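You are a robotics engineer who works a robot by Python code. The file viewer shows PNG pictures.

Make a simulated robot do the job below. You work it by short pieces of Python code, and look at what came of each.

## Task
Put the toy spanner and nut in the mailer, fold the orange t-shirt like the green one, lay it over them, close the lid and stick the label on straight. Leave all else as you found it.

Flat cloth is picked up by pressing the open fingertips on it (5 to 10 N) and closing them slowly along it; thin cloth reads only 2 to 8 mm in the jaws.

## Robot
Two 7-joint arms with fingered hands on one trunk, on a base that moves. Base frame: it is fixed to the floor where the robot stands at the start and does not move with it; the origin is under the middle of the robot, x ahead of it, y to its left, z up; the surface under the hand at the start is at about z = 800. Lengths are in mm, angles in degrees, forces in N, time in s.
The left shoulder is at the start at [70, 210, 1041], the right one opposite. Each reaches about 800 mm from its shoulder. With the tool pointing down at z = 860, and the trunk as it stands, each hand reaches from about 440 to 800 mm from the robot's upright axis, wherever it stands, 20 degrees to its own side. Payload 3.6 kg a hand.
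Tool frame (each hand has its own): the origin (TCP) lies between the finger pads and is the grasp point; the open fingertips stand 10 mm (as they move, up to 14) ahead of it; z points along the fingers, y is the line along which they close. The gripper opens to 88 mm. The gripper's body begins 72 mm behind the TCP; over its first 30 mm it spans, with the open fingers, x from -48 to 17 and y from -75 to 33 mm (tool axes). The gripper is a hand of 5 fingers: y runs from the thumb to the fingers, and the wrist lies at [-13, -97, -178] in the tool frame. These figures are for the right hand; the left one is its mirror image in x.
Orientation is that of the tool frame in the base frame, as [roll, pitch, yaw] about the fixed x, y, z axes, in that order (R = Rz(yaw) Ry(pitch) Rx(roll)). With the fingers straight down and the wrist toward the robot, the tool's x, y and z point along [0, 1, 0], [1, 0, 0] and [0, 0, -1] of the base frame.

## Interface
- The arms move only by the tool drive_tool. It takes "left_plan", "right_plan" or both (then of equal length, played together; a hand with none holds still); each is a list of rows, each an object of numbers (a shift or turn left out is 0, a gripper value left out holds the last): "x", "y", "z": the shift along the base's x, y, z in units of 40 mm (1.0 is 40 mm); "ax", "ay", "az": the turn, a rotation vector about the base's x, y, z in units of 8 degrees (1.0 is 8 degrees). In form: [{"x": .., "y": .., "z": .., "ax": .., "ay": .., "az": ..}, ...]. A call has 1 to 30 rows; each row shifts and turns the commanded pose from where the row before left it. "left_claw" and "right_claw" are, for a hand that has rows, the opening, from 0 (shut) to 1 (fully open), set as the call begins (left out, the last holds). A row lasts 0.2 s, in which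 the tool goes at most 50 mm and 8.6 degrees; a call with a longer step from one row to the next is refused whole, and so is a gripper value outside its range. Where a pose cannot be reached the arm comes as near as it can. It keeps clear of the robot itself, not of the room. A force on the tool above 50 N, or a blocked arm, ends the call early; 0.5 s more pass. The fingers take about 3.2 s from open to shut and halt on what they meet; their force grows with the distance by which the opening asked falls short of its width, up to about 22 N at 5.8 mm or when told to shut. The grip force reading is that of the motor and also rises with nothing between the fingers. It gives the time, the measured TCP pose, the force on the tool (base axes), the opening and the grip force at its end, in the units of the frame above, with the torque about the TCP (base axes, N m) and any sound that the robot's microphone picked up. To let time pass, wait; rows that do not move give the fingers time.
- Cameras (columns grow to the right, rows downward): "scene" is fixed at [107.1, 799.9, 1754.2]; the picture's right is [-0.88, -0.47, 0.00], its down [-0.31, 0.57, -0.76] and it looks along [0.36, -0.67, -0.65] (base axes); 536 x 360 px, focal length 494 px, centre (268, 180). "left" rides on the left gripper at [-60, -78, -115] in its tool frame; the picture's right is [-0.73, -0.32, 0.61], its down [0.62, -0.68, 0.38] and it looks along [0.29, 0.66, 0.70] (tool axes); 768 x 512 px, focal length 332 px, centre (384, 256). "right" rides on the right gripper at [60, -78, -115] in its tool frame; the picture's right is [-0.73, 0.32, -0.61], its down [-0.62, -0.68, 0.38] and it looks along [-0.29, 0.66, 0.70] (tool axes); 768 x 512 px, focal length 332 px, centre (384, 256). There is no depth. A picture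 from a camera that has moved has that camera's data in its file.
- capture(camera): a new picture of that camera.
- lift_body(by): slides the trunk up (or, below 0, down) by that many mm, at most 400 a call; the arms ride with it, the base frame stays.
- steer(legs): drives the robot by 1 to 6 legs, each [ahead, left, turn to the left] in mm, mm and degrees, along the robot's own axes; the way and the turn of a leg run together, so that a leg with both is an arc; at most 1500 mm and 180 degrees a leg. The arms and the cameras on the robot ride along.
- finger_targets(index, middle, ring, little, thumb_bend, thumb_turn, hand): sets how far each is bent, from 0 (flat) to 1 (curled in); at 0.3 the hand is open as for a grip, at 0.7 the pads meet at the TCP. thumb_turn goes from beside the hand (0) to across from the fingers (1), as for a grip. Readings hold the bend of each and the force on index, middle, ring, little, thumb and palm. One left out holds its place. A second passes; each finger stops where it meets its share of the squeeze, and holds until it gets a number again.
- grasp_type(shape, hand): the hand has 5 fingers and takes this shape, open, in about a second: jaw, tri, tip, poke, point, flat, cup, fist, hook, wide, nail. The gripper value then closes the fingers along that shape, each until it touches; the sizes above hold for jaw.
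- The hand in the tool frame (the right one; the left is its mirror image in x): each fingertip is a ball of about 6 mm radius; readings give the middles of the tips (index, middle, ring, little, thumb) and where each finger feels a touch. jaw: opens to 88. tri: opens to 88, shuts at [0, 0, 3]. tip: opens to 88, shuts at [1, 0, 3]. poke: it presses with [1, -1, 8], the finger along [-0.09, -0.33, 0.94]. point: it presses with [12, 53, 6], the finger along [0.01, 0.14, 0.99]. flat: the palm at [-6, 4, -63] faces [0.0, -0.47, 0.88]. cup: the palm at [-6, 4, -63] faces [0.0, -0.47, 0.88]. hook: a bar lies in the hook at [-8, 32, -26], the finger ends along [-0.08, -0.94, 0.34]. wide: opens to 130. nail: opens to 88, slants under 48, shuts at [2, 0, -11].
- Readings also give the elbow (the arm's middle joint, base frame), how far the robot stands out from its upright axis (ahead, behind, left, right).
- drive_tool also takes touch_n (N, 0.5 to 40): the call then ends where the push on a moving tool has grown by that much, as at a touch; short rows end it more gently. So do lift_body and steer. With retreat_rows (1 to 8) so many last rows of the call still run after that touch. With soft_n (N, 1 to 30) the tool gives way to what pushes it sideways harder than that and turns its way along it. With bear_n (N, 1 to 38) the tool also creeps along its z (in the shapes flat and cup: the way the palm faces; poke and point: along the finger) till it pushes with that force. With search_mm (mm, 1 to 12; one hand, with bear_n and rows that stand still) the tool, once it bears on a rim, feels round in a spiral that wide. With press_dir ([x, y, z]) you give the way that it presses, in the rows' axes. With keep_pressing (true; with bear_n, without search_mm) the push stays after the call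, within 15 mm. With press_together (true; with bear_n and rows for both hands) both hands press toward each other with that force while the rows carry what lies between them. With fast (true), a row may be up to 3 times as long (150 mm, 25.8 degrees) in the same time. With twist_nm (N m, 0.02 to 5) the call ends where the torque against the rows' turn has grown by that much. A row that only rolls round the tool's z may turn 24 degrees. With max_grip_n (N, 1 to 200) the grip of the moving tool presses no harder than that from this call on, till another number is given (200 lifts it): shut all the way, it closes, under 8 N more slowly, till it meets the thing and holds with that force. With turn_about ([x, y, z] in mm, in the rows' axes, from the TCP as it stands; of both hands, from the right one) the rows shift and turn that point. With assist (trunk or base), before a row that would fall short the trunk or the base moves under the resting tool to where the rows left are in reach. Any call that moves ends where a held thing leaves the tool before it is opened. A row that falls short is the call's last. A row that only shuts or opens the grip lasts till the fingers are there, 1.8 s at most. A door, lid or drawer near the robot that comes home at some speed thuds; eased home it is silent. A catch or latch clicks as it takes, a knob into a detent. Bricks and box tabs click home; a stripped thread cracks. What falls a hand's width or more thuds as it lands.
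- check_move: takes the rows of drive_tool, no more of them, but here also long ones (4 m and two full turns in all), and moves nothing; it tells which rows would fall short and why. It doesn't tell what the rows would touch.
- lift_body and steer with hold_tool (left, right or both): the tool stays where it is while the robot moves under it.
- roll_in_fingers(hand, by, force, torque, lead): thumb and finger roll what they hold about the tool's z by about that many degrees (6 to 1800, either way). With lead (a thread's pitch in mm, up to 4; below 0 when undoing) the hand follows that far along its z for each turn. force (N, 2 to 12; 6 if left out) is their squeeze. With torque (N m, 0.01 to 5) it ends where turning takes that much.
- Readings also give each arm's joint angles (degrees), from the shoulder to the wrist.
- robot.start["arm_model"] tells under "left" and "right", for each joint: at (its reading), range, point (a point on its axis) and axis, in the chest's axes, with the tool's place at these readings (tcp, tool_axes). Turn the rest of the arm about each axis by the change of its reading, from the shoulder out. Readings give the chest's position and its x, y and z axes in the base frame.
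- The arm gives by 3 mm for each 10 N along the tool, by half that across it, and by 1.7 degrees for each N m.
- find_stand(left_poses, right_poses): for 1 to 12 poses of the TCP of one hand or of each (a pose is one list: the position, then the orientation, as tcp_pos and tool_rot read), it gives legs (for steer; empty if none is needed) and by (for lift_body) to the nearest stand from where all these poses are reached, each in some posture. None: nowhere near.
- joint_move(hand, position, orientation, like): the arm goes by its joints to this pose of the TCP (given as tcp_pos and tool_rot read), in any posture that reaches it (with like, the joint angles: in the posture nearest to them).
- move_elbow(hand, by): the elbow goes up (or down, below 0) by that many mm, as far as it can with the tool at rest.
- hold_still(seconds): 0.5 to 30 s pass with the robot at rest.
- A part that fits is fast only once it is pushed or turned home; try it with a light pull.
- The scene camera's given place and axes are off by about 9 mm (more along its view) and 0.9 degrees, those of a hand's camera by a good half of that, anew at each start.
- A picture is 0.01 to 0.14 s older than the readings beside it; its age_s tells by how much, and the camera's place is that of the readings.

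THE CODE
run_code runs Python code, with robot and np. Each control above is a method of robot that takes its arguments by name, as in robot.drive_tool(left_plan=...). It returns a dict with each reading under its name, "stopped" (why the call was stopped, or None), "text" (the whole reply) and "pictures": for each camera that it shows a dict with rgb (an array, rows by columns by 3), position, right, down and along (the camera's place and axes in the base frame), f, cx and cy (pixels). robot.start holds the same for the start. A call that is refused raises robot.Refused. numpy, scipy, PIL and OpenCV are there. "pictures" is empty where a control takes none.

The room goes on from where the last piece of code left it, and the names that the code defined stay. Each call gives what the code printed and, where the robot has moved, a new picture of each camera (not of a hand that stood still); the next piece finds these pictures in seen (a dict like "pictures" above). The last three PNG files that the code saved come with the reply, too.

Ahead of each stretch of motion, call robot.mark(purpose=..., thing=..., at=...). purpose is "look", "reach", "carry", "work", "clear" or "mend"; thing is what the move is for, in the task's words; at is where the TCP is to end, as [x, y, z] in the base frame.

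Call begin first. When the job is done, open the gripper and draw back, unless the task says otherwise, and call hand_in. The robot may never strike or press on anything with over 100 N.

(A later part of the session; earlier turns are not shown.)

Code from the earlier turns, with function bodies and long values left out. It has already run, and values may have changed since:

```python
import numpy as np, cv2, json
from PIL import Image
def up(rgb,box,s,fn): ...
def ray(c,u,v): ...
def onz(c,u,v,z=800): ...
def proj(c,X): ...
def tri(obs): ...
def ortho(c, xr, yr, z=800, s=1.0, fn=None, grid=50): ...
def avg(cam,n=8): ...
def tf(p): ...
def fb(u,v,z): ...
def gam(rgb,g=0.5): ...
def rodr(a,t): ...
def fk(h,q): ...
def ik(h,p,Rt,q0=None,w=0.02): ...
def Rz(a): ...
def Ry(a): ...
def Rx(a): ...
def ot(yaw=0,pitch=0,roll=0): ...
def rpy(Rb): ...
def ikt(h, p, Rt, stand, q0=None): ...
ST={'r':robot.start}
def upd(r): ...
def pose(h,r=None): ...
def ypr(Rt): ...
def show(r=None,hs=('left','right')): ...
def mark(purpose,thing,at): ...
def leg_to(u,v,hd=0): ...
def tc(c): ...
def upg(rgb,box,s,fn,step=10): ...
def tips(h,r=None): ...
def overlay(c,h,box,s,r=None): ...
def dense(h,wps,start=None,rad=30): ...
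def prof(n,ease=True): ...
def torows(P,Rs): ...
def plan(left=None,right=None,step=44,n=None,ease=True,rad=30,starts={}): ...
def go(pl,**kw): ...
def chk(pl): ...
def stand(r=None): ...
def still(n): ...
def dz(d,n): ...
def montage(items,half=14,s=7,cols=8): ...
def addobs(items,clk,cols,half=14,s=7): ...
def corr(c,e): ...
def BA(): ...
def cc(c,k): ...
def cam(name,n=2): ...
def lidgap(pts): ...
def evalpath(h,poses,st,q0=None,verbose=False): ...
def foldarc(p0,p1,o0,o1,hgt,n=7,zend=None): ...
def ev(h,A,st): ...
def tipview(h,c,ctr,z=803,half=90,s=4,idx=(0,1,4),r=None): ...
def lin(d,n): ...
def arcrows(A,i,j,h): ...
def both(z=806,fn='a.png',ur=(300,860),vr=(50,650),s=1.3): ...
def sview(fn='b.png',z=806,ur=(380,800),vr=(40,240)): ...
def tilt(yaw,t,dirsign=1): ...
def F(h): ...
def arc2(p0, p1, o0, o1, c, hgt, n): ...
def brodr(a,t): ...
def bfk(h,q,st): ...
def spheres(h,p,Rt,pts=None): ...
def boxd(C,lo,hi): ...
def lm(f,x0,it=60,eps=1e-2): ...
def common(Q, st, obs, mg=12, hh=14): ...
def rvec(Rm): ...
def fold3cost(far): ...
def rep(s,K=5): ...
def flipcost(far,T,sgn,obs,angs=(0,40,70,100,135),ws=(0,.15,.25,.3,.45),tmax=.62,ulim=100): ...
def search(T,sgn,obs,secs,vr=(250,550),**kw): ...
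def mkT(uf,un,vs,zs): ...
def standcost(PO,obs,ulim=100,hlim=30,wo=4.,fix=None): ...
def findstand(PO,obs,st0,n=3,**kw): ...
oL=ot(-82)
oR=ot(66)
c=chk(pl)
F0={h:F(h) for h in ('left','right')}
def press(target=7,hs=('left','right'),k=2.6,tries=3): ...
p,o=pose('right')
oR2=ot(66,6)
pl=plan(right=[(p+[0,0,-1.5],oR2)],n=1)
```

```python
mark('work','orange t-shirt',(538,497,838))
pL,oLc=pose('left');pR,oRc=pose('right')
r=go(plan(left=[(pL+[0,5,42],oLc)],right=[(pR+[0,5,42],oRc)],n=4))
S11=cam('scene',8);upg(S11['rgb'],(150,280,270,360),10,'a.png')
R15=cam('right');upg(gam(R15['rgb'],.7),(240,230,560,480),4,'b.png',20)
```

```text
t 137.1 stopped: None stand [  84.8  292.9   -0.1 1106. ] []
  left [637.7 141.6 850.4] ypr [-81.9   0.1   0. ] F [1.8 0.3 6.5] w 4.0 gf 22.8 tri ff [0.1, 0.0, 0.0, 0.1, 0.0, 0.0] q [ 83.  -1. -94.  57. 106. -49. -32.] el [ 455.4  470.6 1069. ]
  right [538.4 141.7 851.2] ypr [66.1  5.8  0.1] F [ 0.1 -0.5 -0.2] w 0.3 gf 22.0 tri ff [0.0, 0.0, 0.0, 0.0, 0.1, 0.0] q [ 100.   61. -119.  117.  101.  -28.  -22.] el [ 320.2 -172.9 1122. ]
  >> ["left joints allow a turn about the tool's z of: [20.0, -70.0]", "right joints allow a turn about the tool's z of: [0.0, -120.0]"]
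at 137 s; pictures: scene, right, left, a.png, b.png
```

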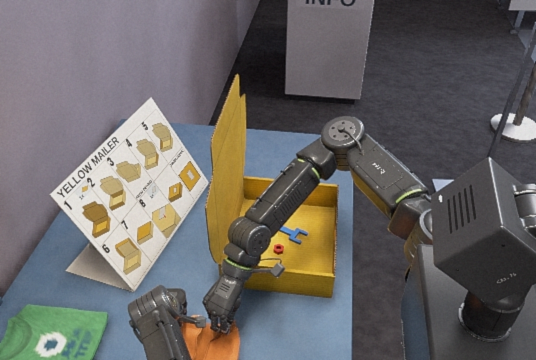

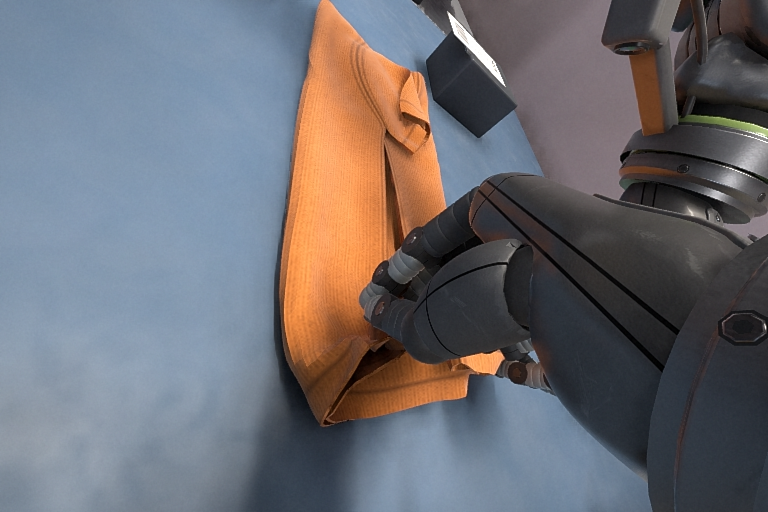

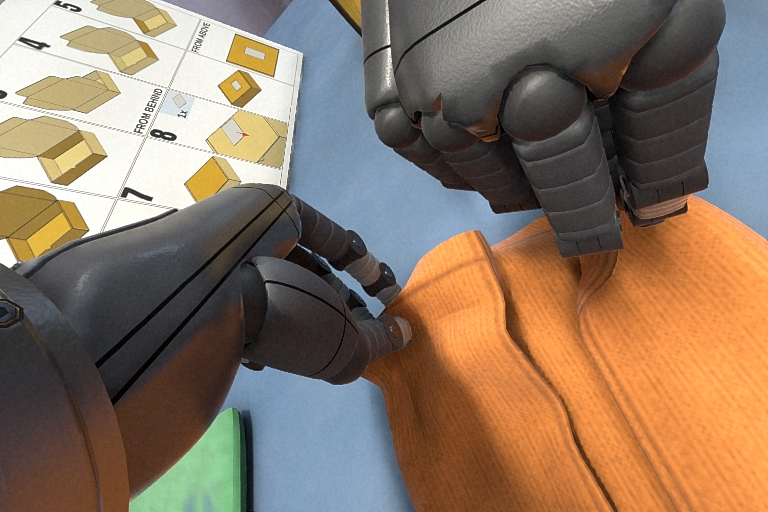

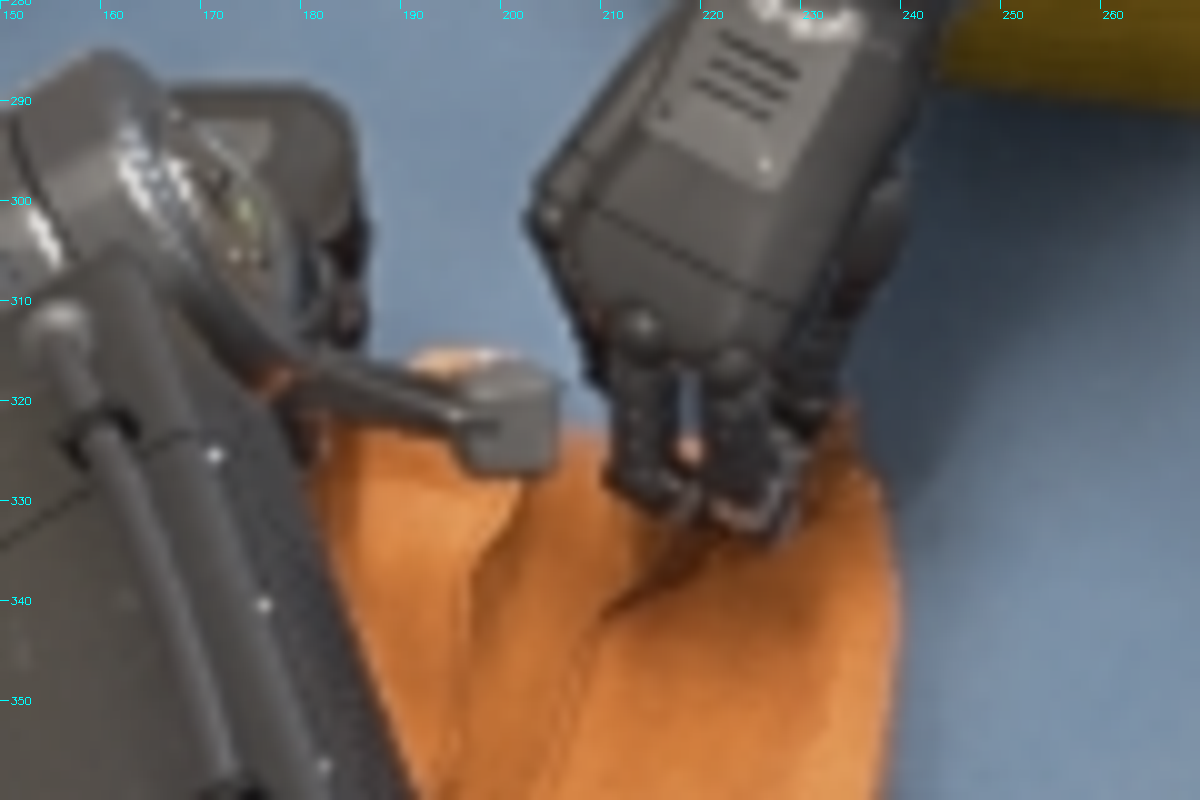

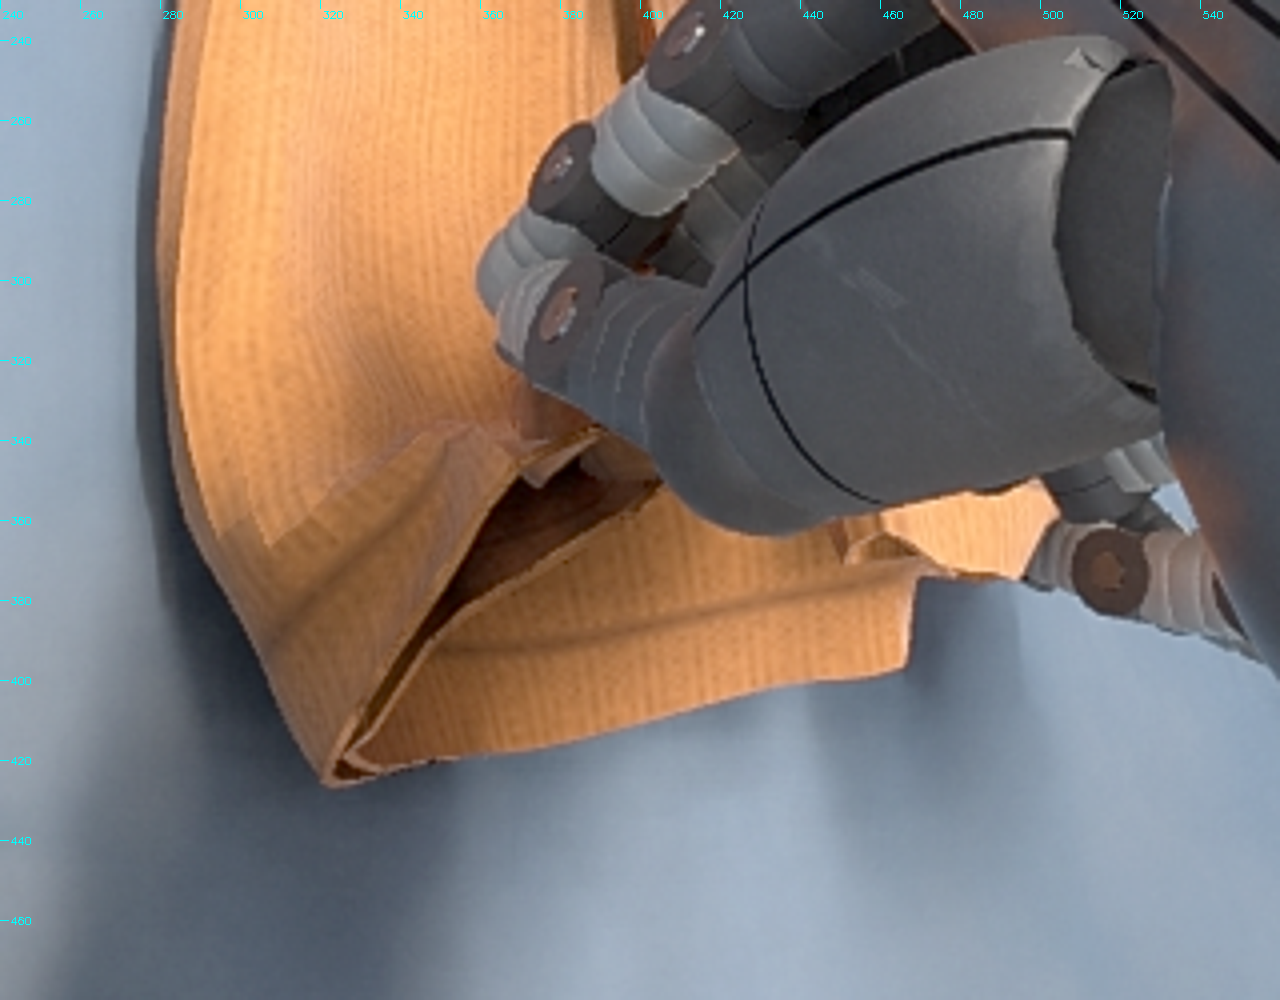

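```python
mark('mend','orange t-shirt',(522,120,835))
r=go(plan(left=[((638,133,818),oLc)],right=[((540,128,818),oRc)],n=3))
r=go(dict(right_plan=still(2)+lin(-8*oR[:,1],2)),right_claw=0.40)
oR3=ot(72,6)
r=go(plan(right=[((533,119,838),oR3),((521,119,836),oR3)],n=3))
R8=cam('right');print(tips('right')[[0,1,4]])
Image.fromarray(tipview('right',R8,(560,150),z=806)).save('a.png')
```

```text
t 138.1 stopped: None stand [  84.8  292.6   -0.1 1106. ] []
  left [638.7 132.9 818.1] ypr [-82.    0.1   0. ] F [ 2.1 -0.2  7.2] w 4.0 gf 22.1 tri ff [0.1, 0.1, 0.0, 0.1, 0.0, 0.0] q [ 79.  -4. -94.  51. 104. -48. -35.] el [ 450.6  454.3 1048. ]
  right [540.4 127.6 818. ] ypr [66.1  5.9  0.1] F [ 0.7 -0.4  0.7] w 0.3 gf 21.9 tri ff [0.0, 0.1, 0.0, 0.0, 0.0, 0.1] q [  95.   62. -119.  113.  103.  -26.  -29.] el [ 318.5 -174.5 1106. ]
  >> ["left joints allow a turn about the tool's z of: [20.0, -70.0]", "right joints allow a turn about the tool's z of: [0.0, -120.0]"]
t 140.2 stopped: None stand [  84.7  292.8   -0.1 1106. ] []
  right [536.9 120.9 818. ] ypr [66.1  5.8  0.1] F [0.5 0.1 1.5] w 35.3 gf 0.0 tri ff [0.0, 0.0, 0.1, 0.0, 0.0, 0.1] q [  94.   63. -118.  114.  104.  -27.  -30.] el [ 311.8 -178.4 1105. ]
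  >> ["right joints allow a turn about the tool's z of: [0.0, -130.0]"]
t 141.3 stopped: None stand [  84.5  292.7   -0.1 1105.4] []
  right [521.6 118.6 836.1] ypr [72.   6.3 -0.3] F [0.1 0.2 0.3] w 35.6 gf 0.0 tri ff [0.1, 0.0, 0.1, 0.1, 0.0, 0.0] q [  96.   66. -117.  116.  110.  -31.  -40.] el [ 299.6 -185.7 1109. ]
  >> ["right joints allow a turn about the tool's z of: [10.0, -150.0]"]
[[522.1 142.8 835. ]
 [536.9 139.3 835.3]
 [514.   96.8 831.3]]
at 141 s; pictures: scene, right, left, a.png
```

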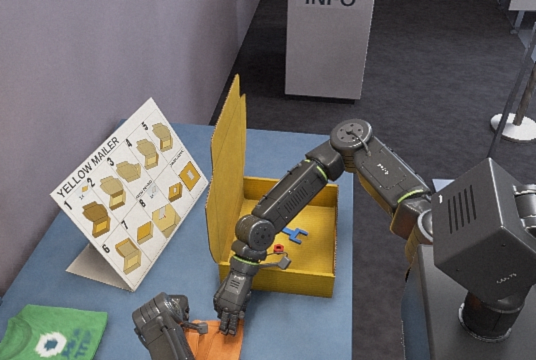

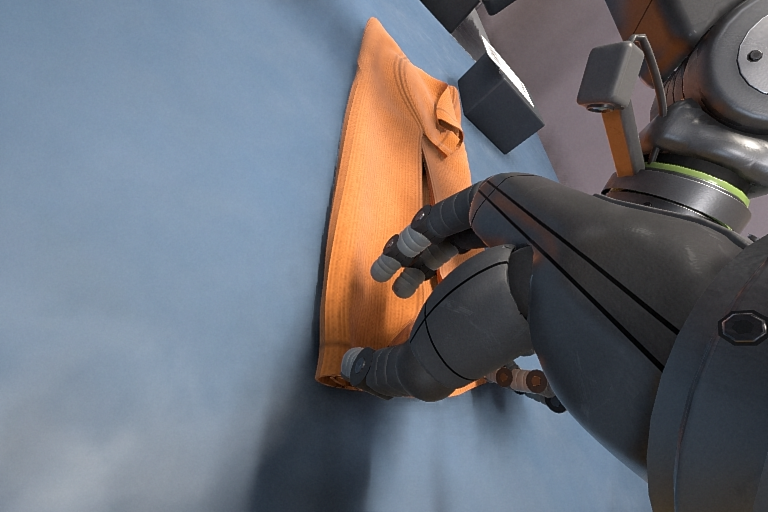

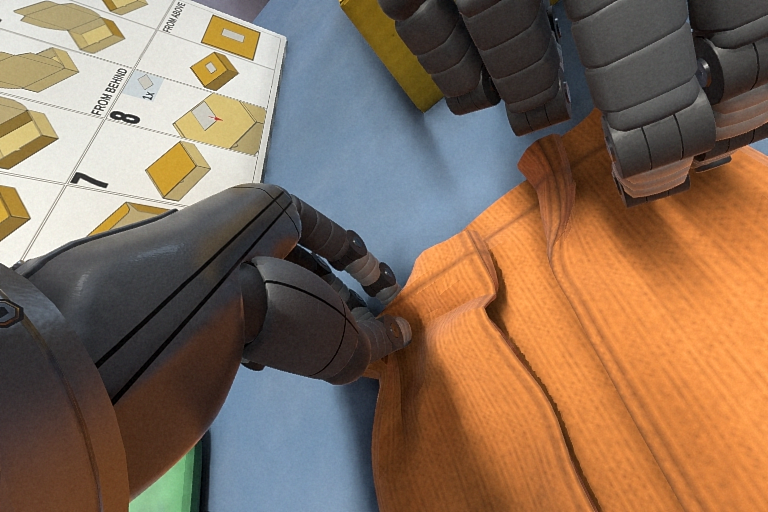

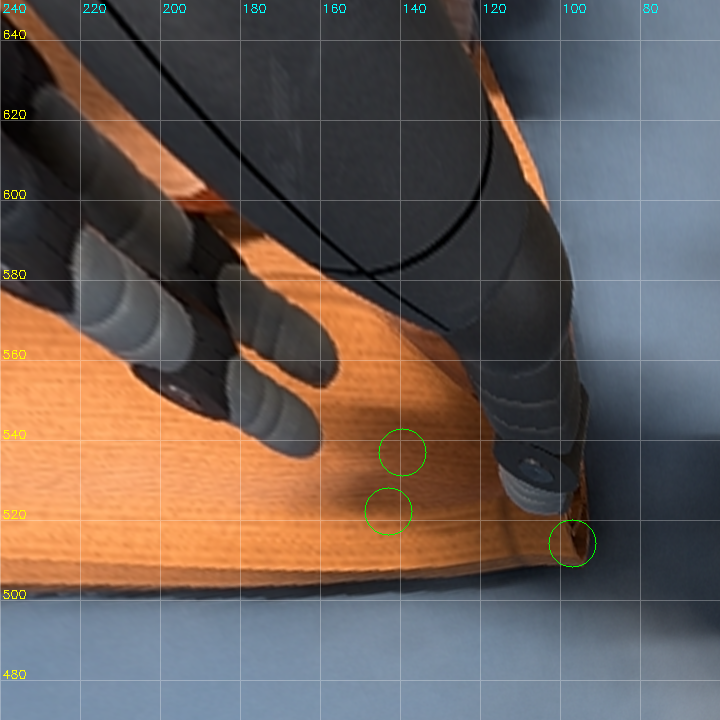

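```python
F0['right']=F('right')
r=go(plan(right=[((526.5,111,824),oR3),((526.5,111,811),oR3)],n=3));print(F('right')-F0['right'],tips('right')[[0,1,4]])
press(6,hs=('right',),tries=1);print(tips('right')[[0,1,4]])
yv=oR3[:,1]*[1,1,0]
r=go(dict(right_plan=lin(14*yv+[0,0,-1.5],6)+still(2)),right_claw=0)
print(F('right')-F0['right'],tips('right')[[0,1,4]])
R15=cam('right');upg(gam(R15['rgb'],.7),(240,230,560,480),4,'b.png',20)
```

```text
t 142.5 stopped: None stand [  84.   293.    -0.1 1105.5] []
  right [526.1 111.2 812.8] ypr [71.9  6.   0.2] F [-0.8 -0.9  5.8] w 36.0 gf 0.0 tri ff [0.0, 0.0, 0.0, 0.0, 4.0, 0.0] q [  92.   65. -116.  112.  113.  -30.  -45.] el [ 303.8 -182.9 1098. ]
  >> ["right joints allow a turn about the tool's z of: [10.0, -150.0]"]
[-0.8 -1.1  5.5] [[526.6 135.4 811.6]
 [541.3 131.8 811.8]
 [518.5  88.  807.7]]
dF {'right': array([-0.8, -1.1,  5.5])}
[[526.6 135.4 811.6]
 [541.3 131.8 811.8]
 [518.5  88.  807.7]]
t 144.7 stopped: None stand [  83.9  293.    -0.1 1105.4] []
  right [530.5 123.7 812.6] ypr [71.9  6.2  0.1] F [ 1.  -0.2  8.5] w 0.0 gf 22.1 tri ff [0.1, 0.0, 0.1, 0.0, 0.4, 0.1] q [  92.   63. -116.  112.  111.  -29.  -43.] el [ 314.4 -177.2 1098. ]
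  >> ["right joints allow a turn about the tool's z of: [10.0, -120.0]"]
[ 0.9 -0.3  8.2] [[523.6 129.1 808.3]
 [539.6 124.3 809.2]
 [529.1 114.1 807.2]]
at 145 s; pictures: scene, right, b.png
```

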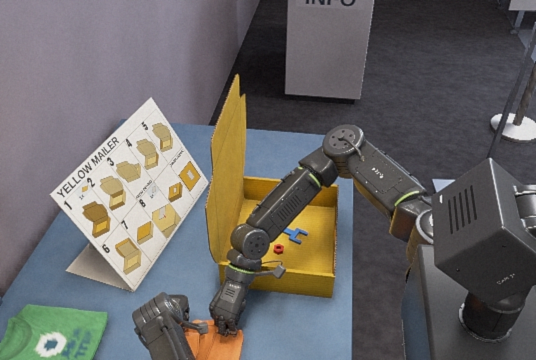

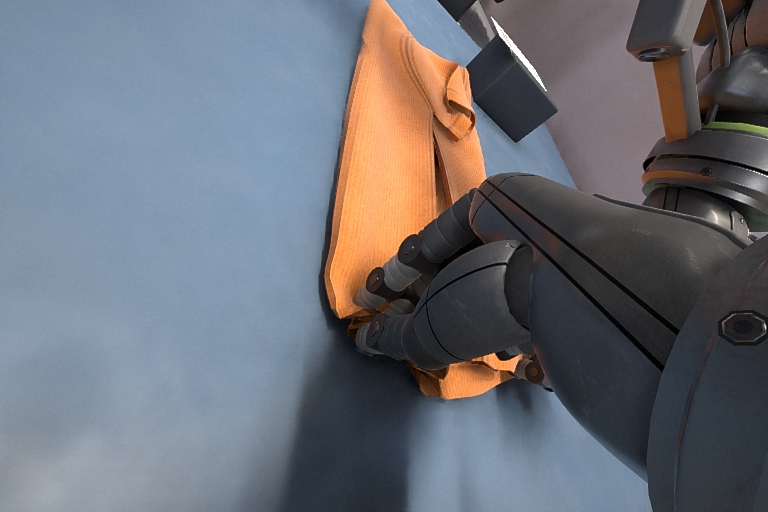

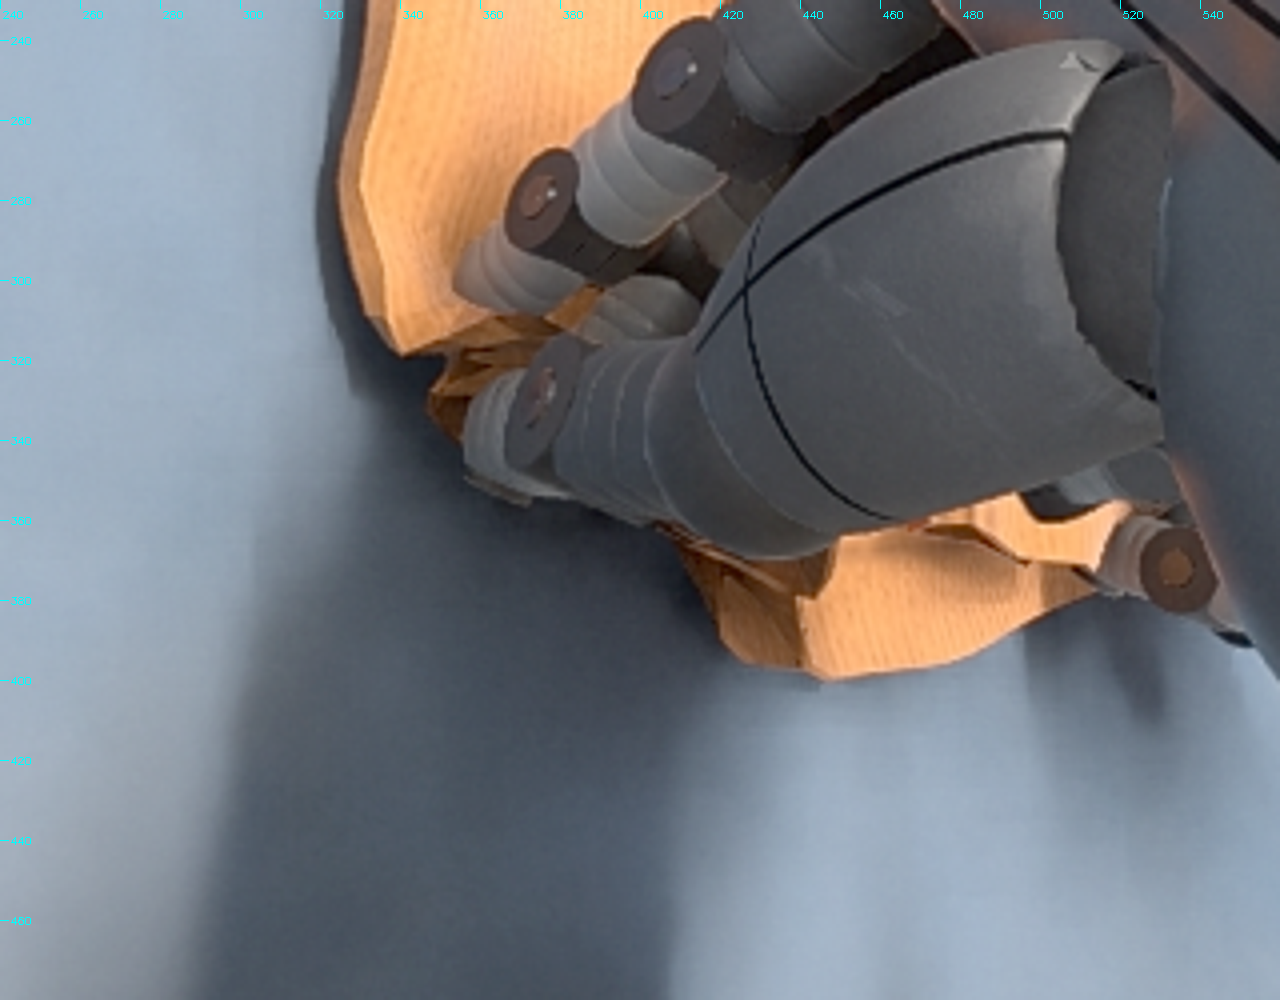

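```python
mark('work','orange t-shirt',(530,490,838))
pL,oLc=pose('left');pR,oRc=pose('right')
r=go(plan(left=[((640,155,885),oLc)],right=[((529,146,885),ot(68,4))],n=5))
R15=cam('right');L15=cam('left');upg(gam(R15['rgb'],.7),(240,230,560,480),4,'b.png',20)
ortho(R15,(440,720),(200,600),z=808,s=3,fn='a.png',grid=20)
```

```text
t 146.6 stopped: None stand [  84.9  292.9   -0.1 1105.1] []
  left [640.2 154.9 885.2] ypr [-81.9   0.1   0. ] F [ 2.2 -1.1  6.7] w 4.0 gf 21.9 tri ff [0.1, 0.0, 0.0, 0.0, 0.0, 0.1] q [ 87.   2. -94.  60. 107. -52. -30.] el [ 459.   486.3 1088. ]
  right [528.5 146.4 881.5] ypr [68.3  3.7  0.4] F [0.2 0.  0. ] w 0.0 gf 22.1 tri ff [0.0, 0.1, 0.1, 0.1, 0.1, 0.1] q [ 106.   61. -119.  119.  104.  -34.  -21.] el [ 317.9 -173.2 1138. ]
  >> ["left joints allow a turn about the tool's z of: [30.0, -110.0]", "right joints allow a turn about the tool's z of: [10.0, -120.0]"]
at 147 s; pictures: scene, right, left, b.png, a.png
```

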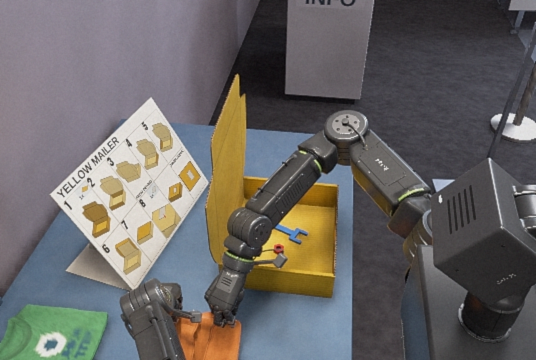

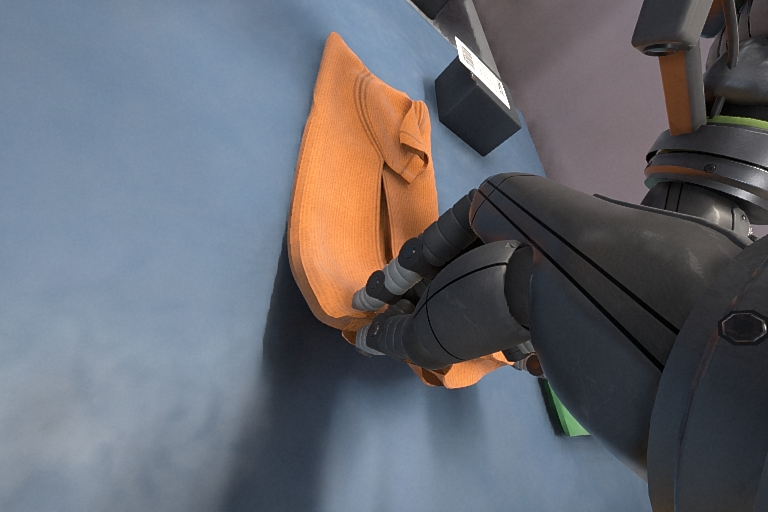

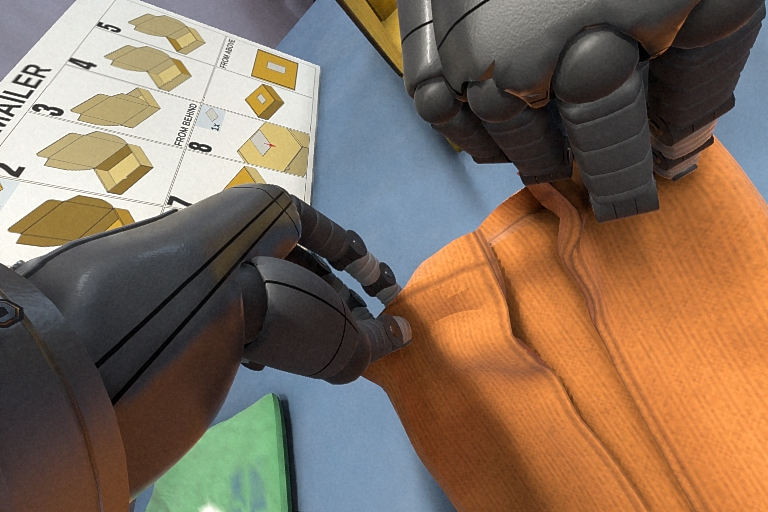

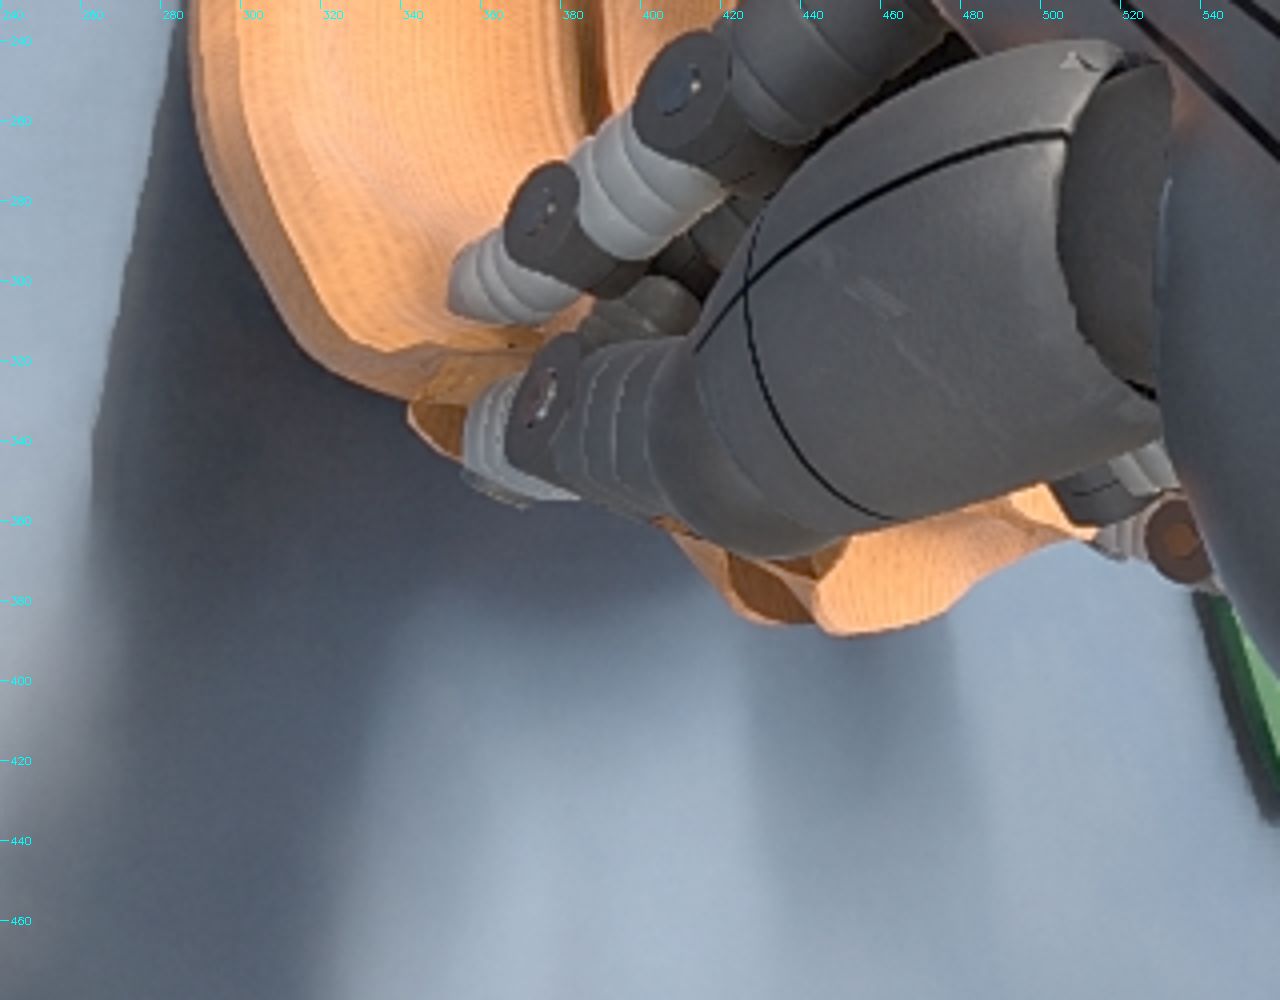

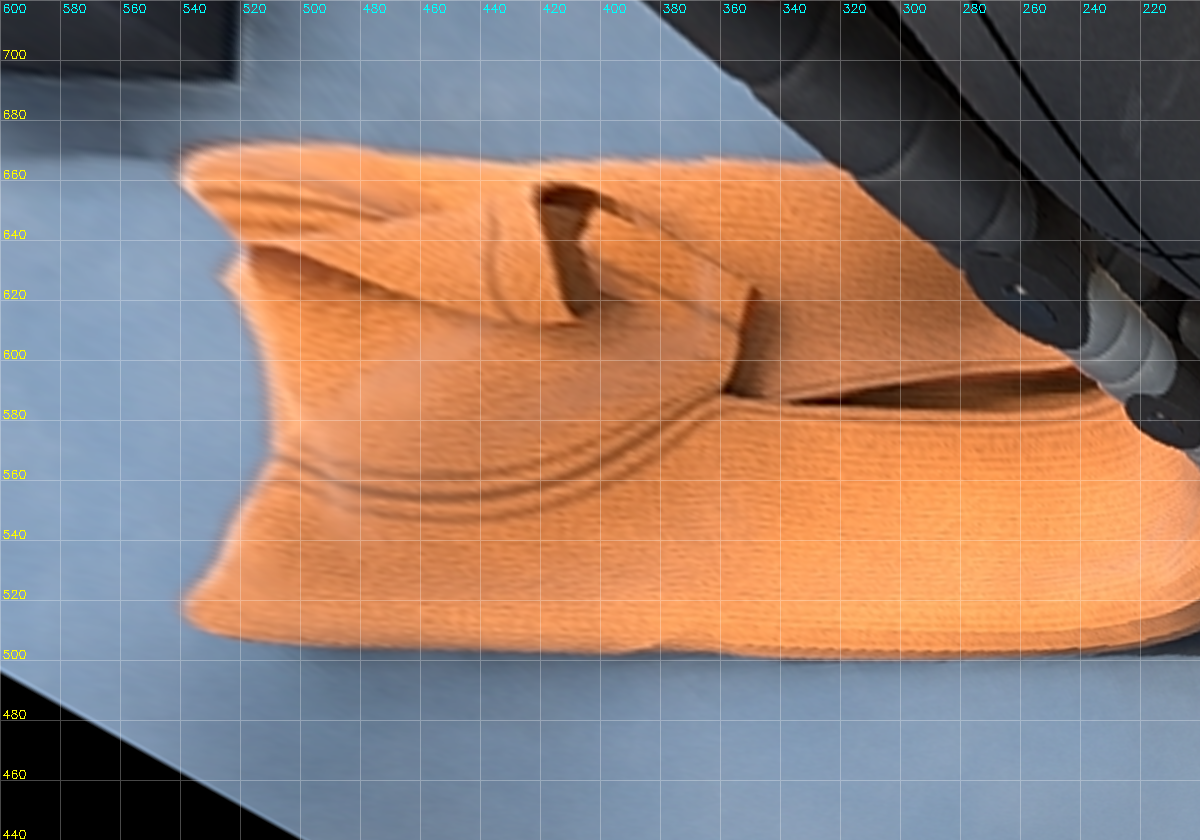

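```python
oL=ot(-82);oR=ot(70,3)
W=[(190,935),(250,976),(323,990),(400,945),(445,893),(466,860)]
pl=plan(left=[((640,v,z),oL) for v,z in W],right=[((529,v,z),oR) for v,z in W],step=36,rad=25);c=chk(pl)
if 'every row' in c['text']:
    r=go(pl);L16,R16=both(z=812,ur=(440,720),vr=(250,600),s=2.2)
```

```text
check: ['every row is in reach']
t 154.6 stopped: None stand [  85.   295.7   -0.1 1103.5] []
  left [640.4 466.5 859.1] ypr [-82.   -0.1  -0.1] F [ 2.3 -0.9  6.6] w 3.7 gf 21.4 tri ff [0.0, 0.0, 0.0, 0.0, 0.1, 0.0] q [ 82.  46. -90.  81. 116. -60. -57.] el [ 383.4  705.4 1073. ]
  right [529.4 466.  860.9] ypr [69.9  3.  -0.3] F [ 0.1 -0.1  0.9] w 0.0 gf 22.1 tri ff [0.1, 0.1, 0.0, 0.1, 0.0, 0.1] q [ 102.    2. -116.   94.   78.  -27.   34.] el [ 453.5   99.9 1158. ]
  >> ["left joints allow a turn about the tool's z of: [30.0, -70.0]", "right joints allow a turn about the tool's z of: [90.0, 0.0]"]
at 155 s; pictures: scene, right, left, a.png
```

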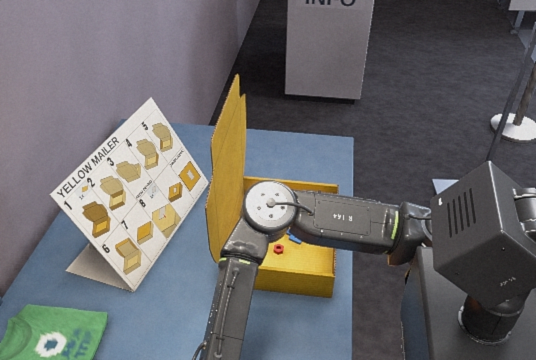

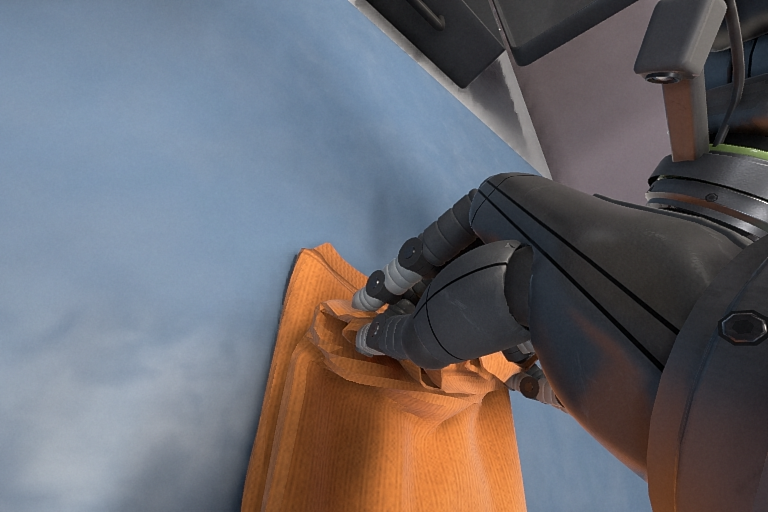

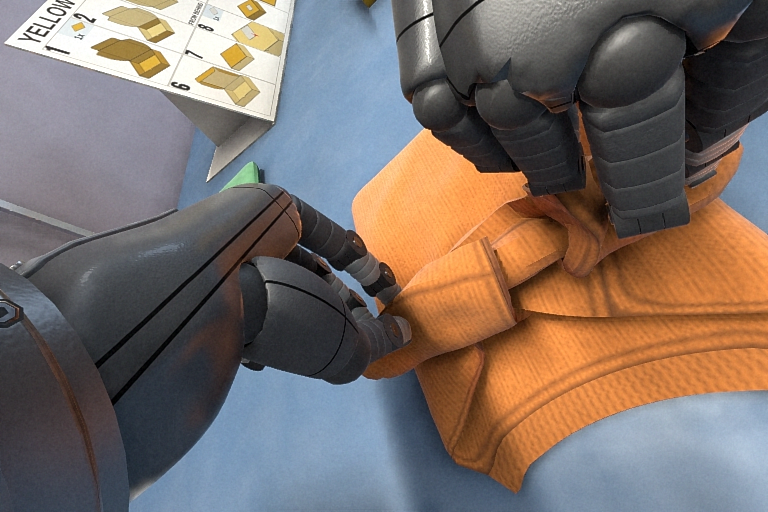

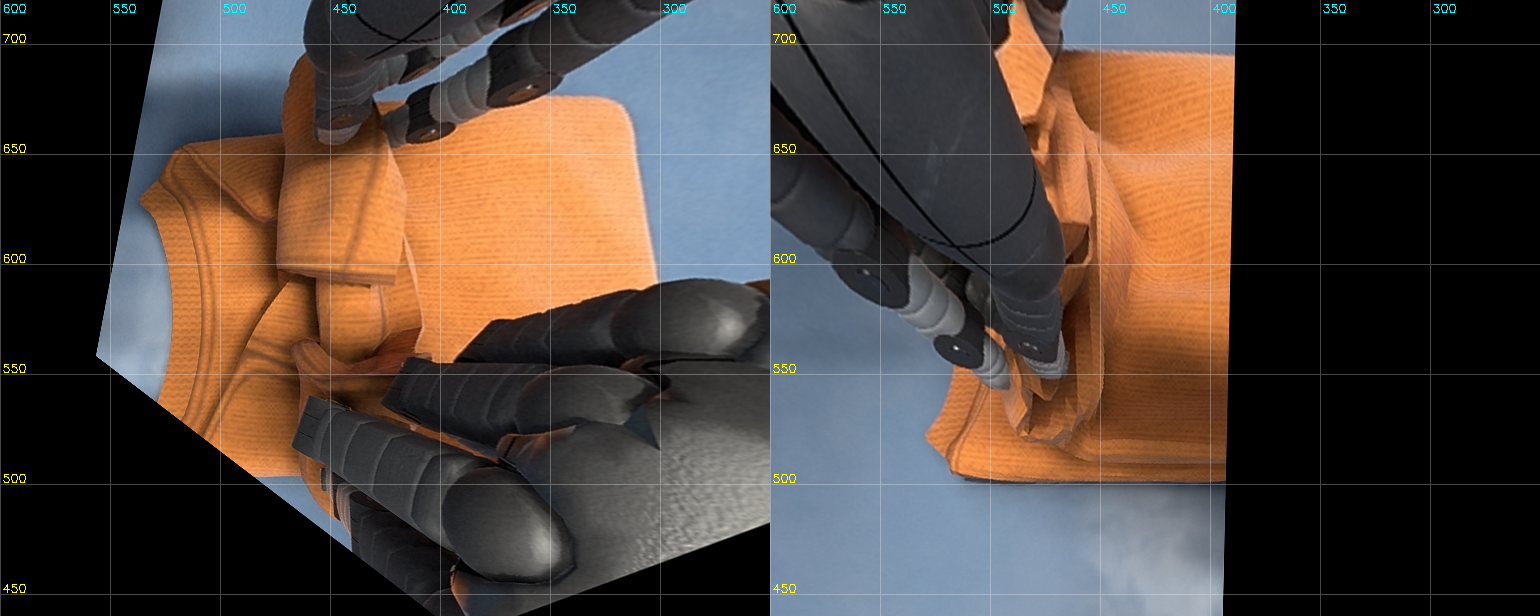

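```python
oR=ot(72,2)
r=go(plan(left=[((640,468,846),oL)],right=[((529,468,847),oR)],n=2))
r=go(dict(left_plan=still(2),right_plan=still(2)),left_claw=0.42,right_claw=0.42)
L17,R17=cam('left'),cam('right')
Image.fromarray(np.hstack([L17['rgb'],R17['rgb']])).save('b.png')
print(tips('left')[[0,1,4]],tips('right')[[0,1,4]])
```

```text
t 155.8 stopped: None stand [  84.9  295.8   -0.1 1103.5] []
  left [639.7 468.1 846.6] ypr [-82.1  -0.1  -0.1] F [ 2.6 -0.6  7.3] w 3.7 gf 21.7 tri ff [0.0, 0.1, 0.0, 0.1, 0.0, 0.0] q [ 81.  46. -90.  81. 115. -59. -58.] el [ 382.4  705.8 1067. ]
  right [528.9 468.4 847. ] ypr [72.   1.9 -0.2] F [ 0.1 -0.6  0.7] w 0.0 gf 21.5 tri ff [0.0, 0.1, 0.1, 0.1, 0.0, 0.0] q [ 101.    1. -117.   91.   82.  -27.   28.] el [ 454.6  105.9 1148. ]
  >> ["left joints allow a turn about the tool's z of: [30.0, -60.0]", "right joints allow a turn about the tool's z of: [0.0, 0.0]"]
t 157.2 stopped: None stand [  85.   295.9   -0.1 1103.5] []
  left [639.8 468.1 846.5] ypr [-82.   -0.1  -0.1] F [ 2.6 -0.5  6.9] w 37.8 gf 0.0 tri ff [0.1, 0.1, 0.1, 0.1, 0.0, 0.0] q [ 81.  46. -90.  81. 115. -59. -58.] el [ 382.4  705.8 1067. ]
  right [528.8 468.3 847. ] ypr [71.9  1.9 -0.1] F [ 0.6 -0.1  0.6] w 36.6 gf 0.1 tri ff [0.0, 0.0, 0.0, 0.0, 0.1, 0.0] q [ 101.    1. -117.   91.   82.  -27.   28.] el [ 455.6  105.5 1148. ]
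  >> ["left joints allow a turn about the tool's z of: [30.0, -60.0]", "right joints allow a turn about the tool's z of: [0.0, 0.0]"]
[[636.4 442.8 842.8]
 [651.8 444.7 843.3]
 [636.3 492.9 844.1]] [[529.4 493.7 844.7]
 [543.3 490.1 843.8]
 [520.9 445.3 843.1]]
at 157 s; pictures: scene, right, left, b.png
```

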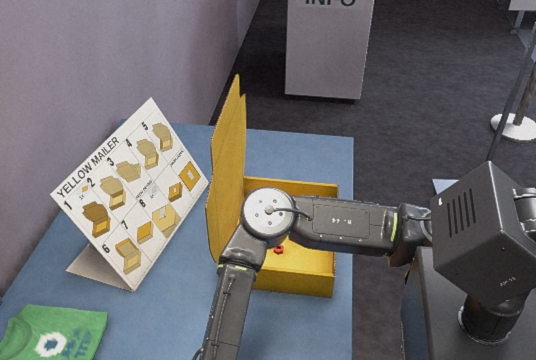

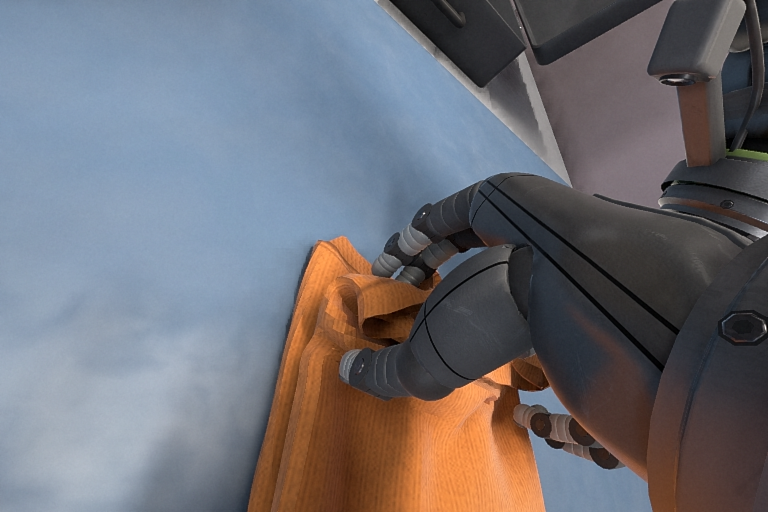

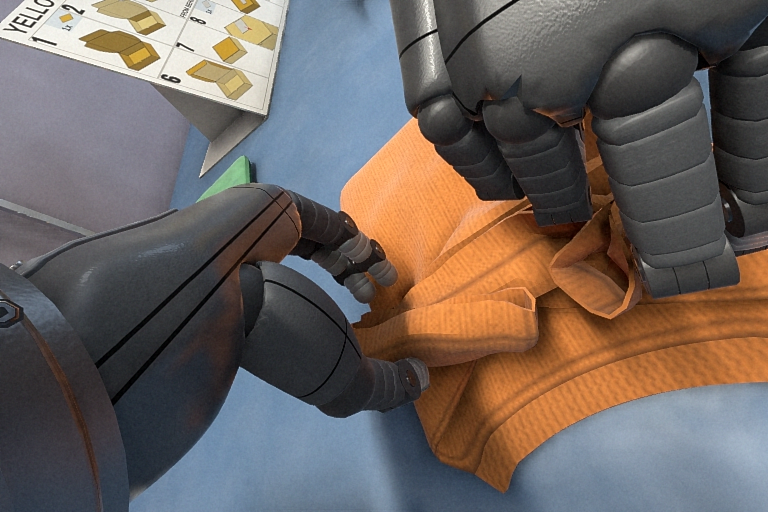

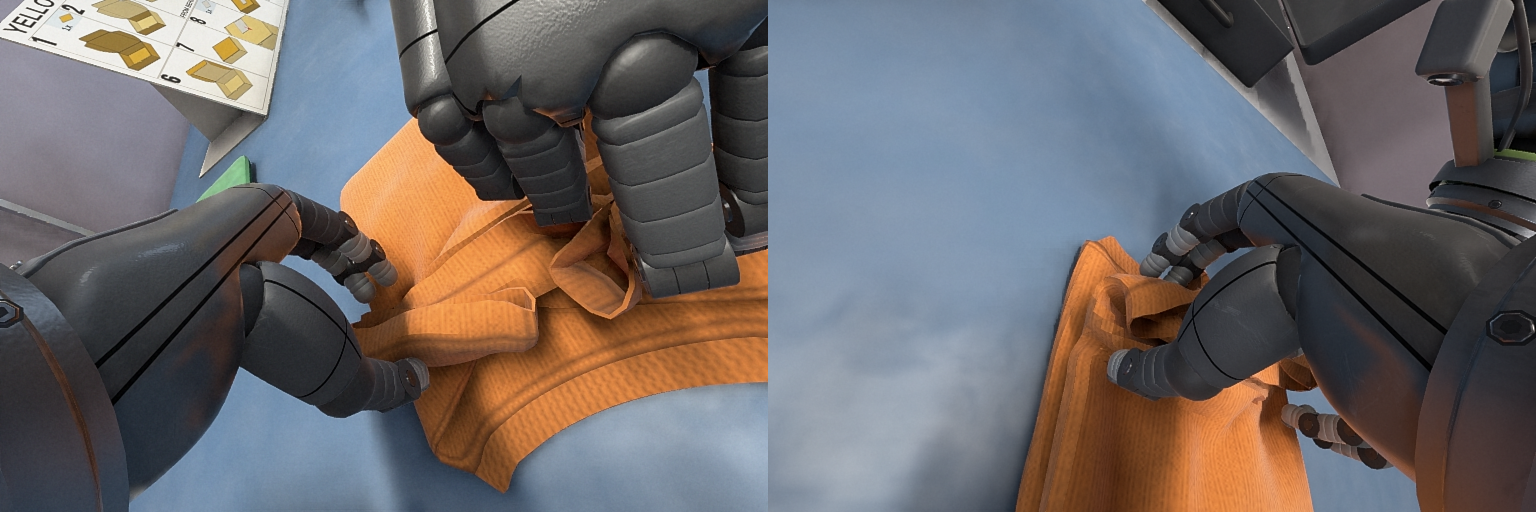

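```python
mark('work','orange t-shirt',(529,535,837))
W=[(474,837),(530,836),(545,850),(520,920),(400,940)]
pl=plan(left=[((638,v,z),oL) for v,z in W],right=[((530,v,z+1),oR) for v,z in W],step=22,rad=12);c=chk(pl);print(ST['ps']['left'][0])
if 'every row' in c['text']:
    r=go(pl);L16,R16=both(z=815,ur=(440,720),vr=(250,600),s=2.2)
```

```text
check: ['every row is in reach']
[[639.8 468.1 846.5]
 [638.8 472.7 841.3]
 [638.  486.3 836.8]
 [638.  507.8 836.4]
 [638.  528.6 837.8]
 [638.  541.9 851. ]
 [638.  537.7 870.5]
 [638.  530.4 890.8]
 [638.  523.1 911. ]
 [638.  508.2 922. ]
 [638.  487.  925.5]
 [638.  465.8 929. ]
 [638.  444.5 932.6]
 [638.  423.3 936.1]
 [638.  407.4 938.8]
 [638.  400.  940. ]]
t 160.7 stopped: None stand [  85.1  295.2   -0.1 1106.7] []
  left [638.2 399.6 940.2] ypr [-81.9  -0.    0.4] F [ 2.5 -0.6  6.2] w 37.8 gf 0.1 tri ff [0.0, 0.0, 0.1, 0.0, 0.1, 0.0] q [ 91.  40. -89.  85. 114. -63. -43.] el [ 405.2  680.5 1111. ]
  right [529.7 399.8 940.9] ypr [72.   2.2  0.2] F [-0.1  0.4  0.5] w 36.6 gf 0.0 tri ff [0.0, 0.0, 0.0, 0.0, 0.0, 0.0] q [ 90.  19. -89. 104.  81. -53.  16.] el [ 449.5    9.9 1110. ]
  >> ["left joints allow a turn about the tool's z of: [30.0, -60.0]", "right joints allow a turn about the tool's z of: [110.0, -80.0]"]
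at 161 s; pictures: scene, right, left, a.png
```

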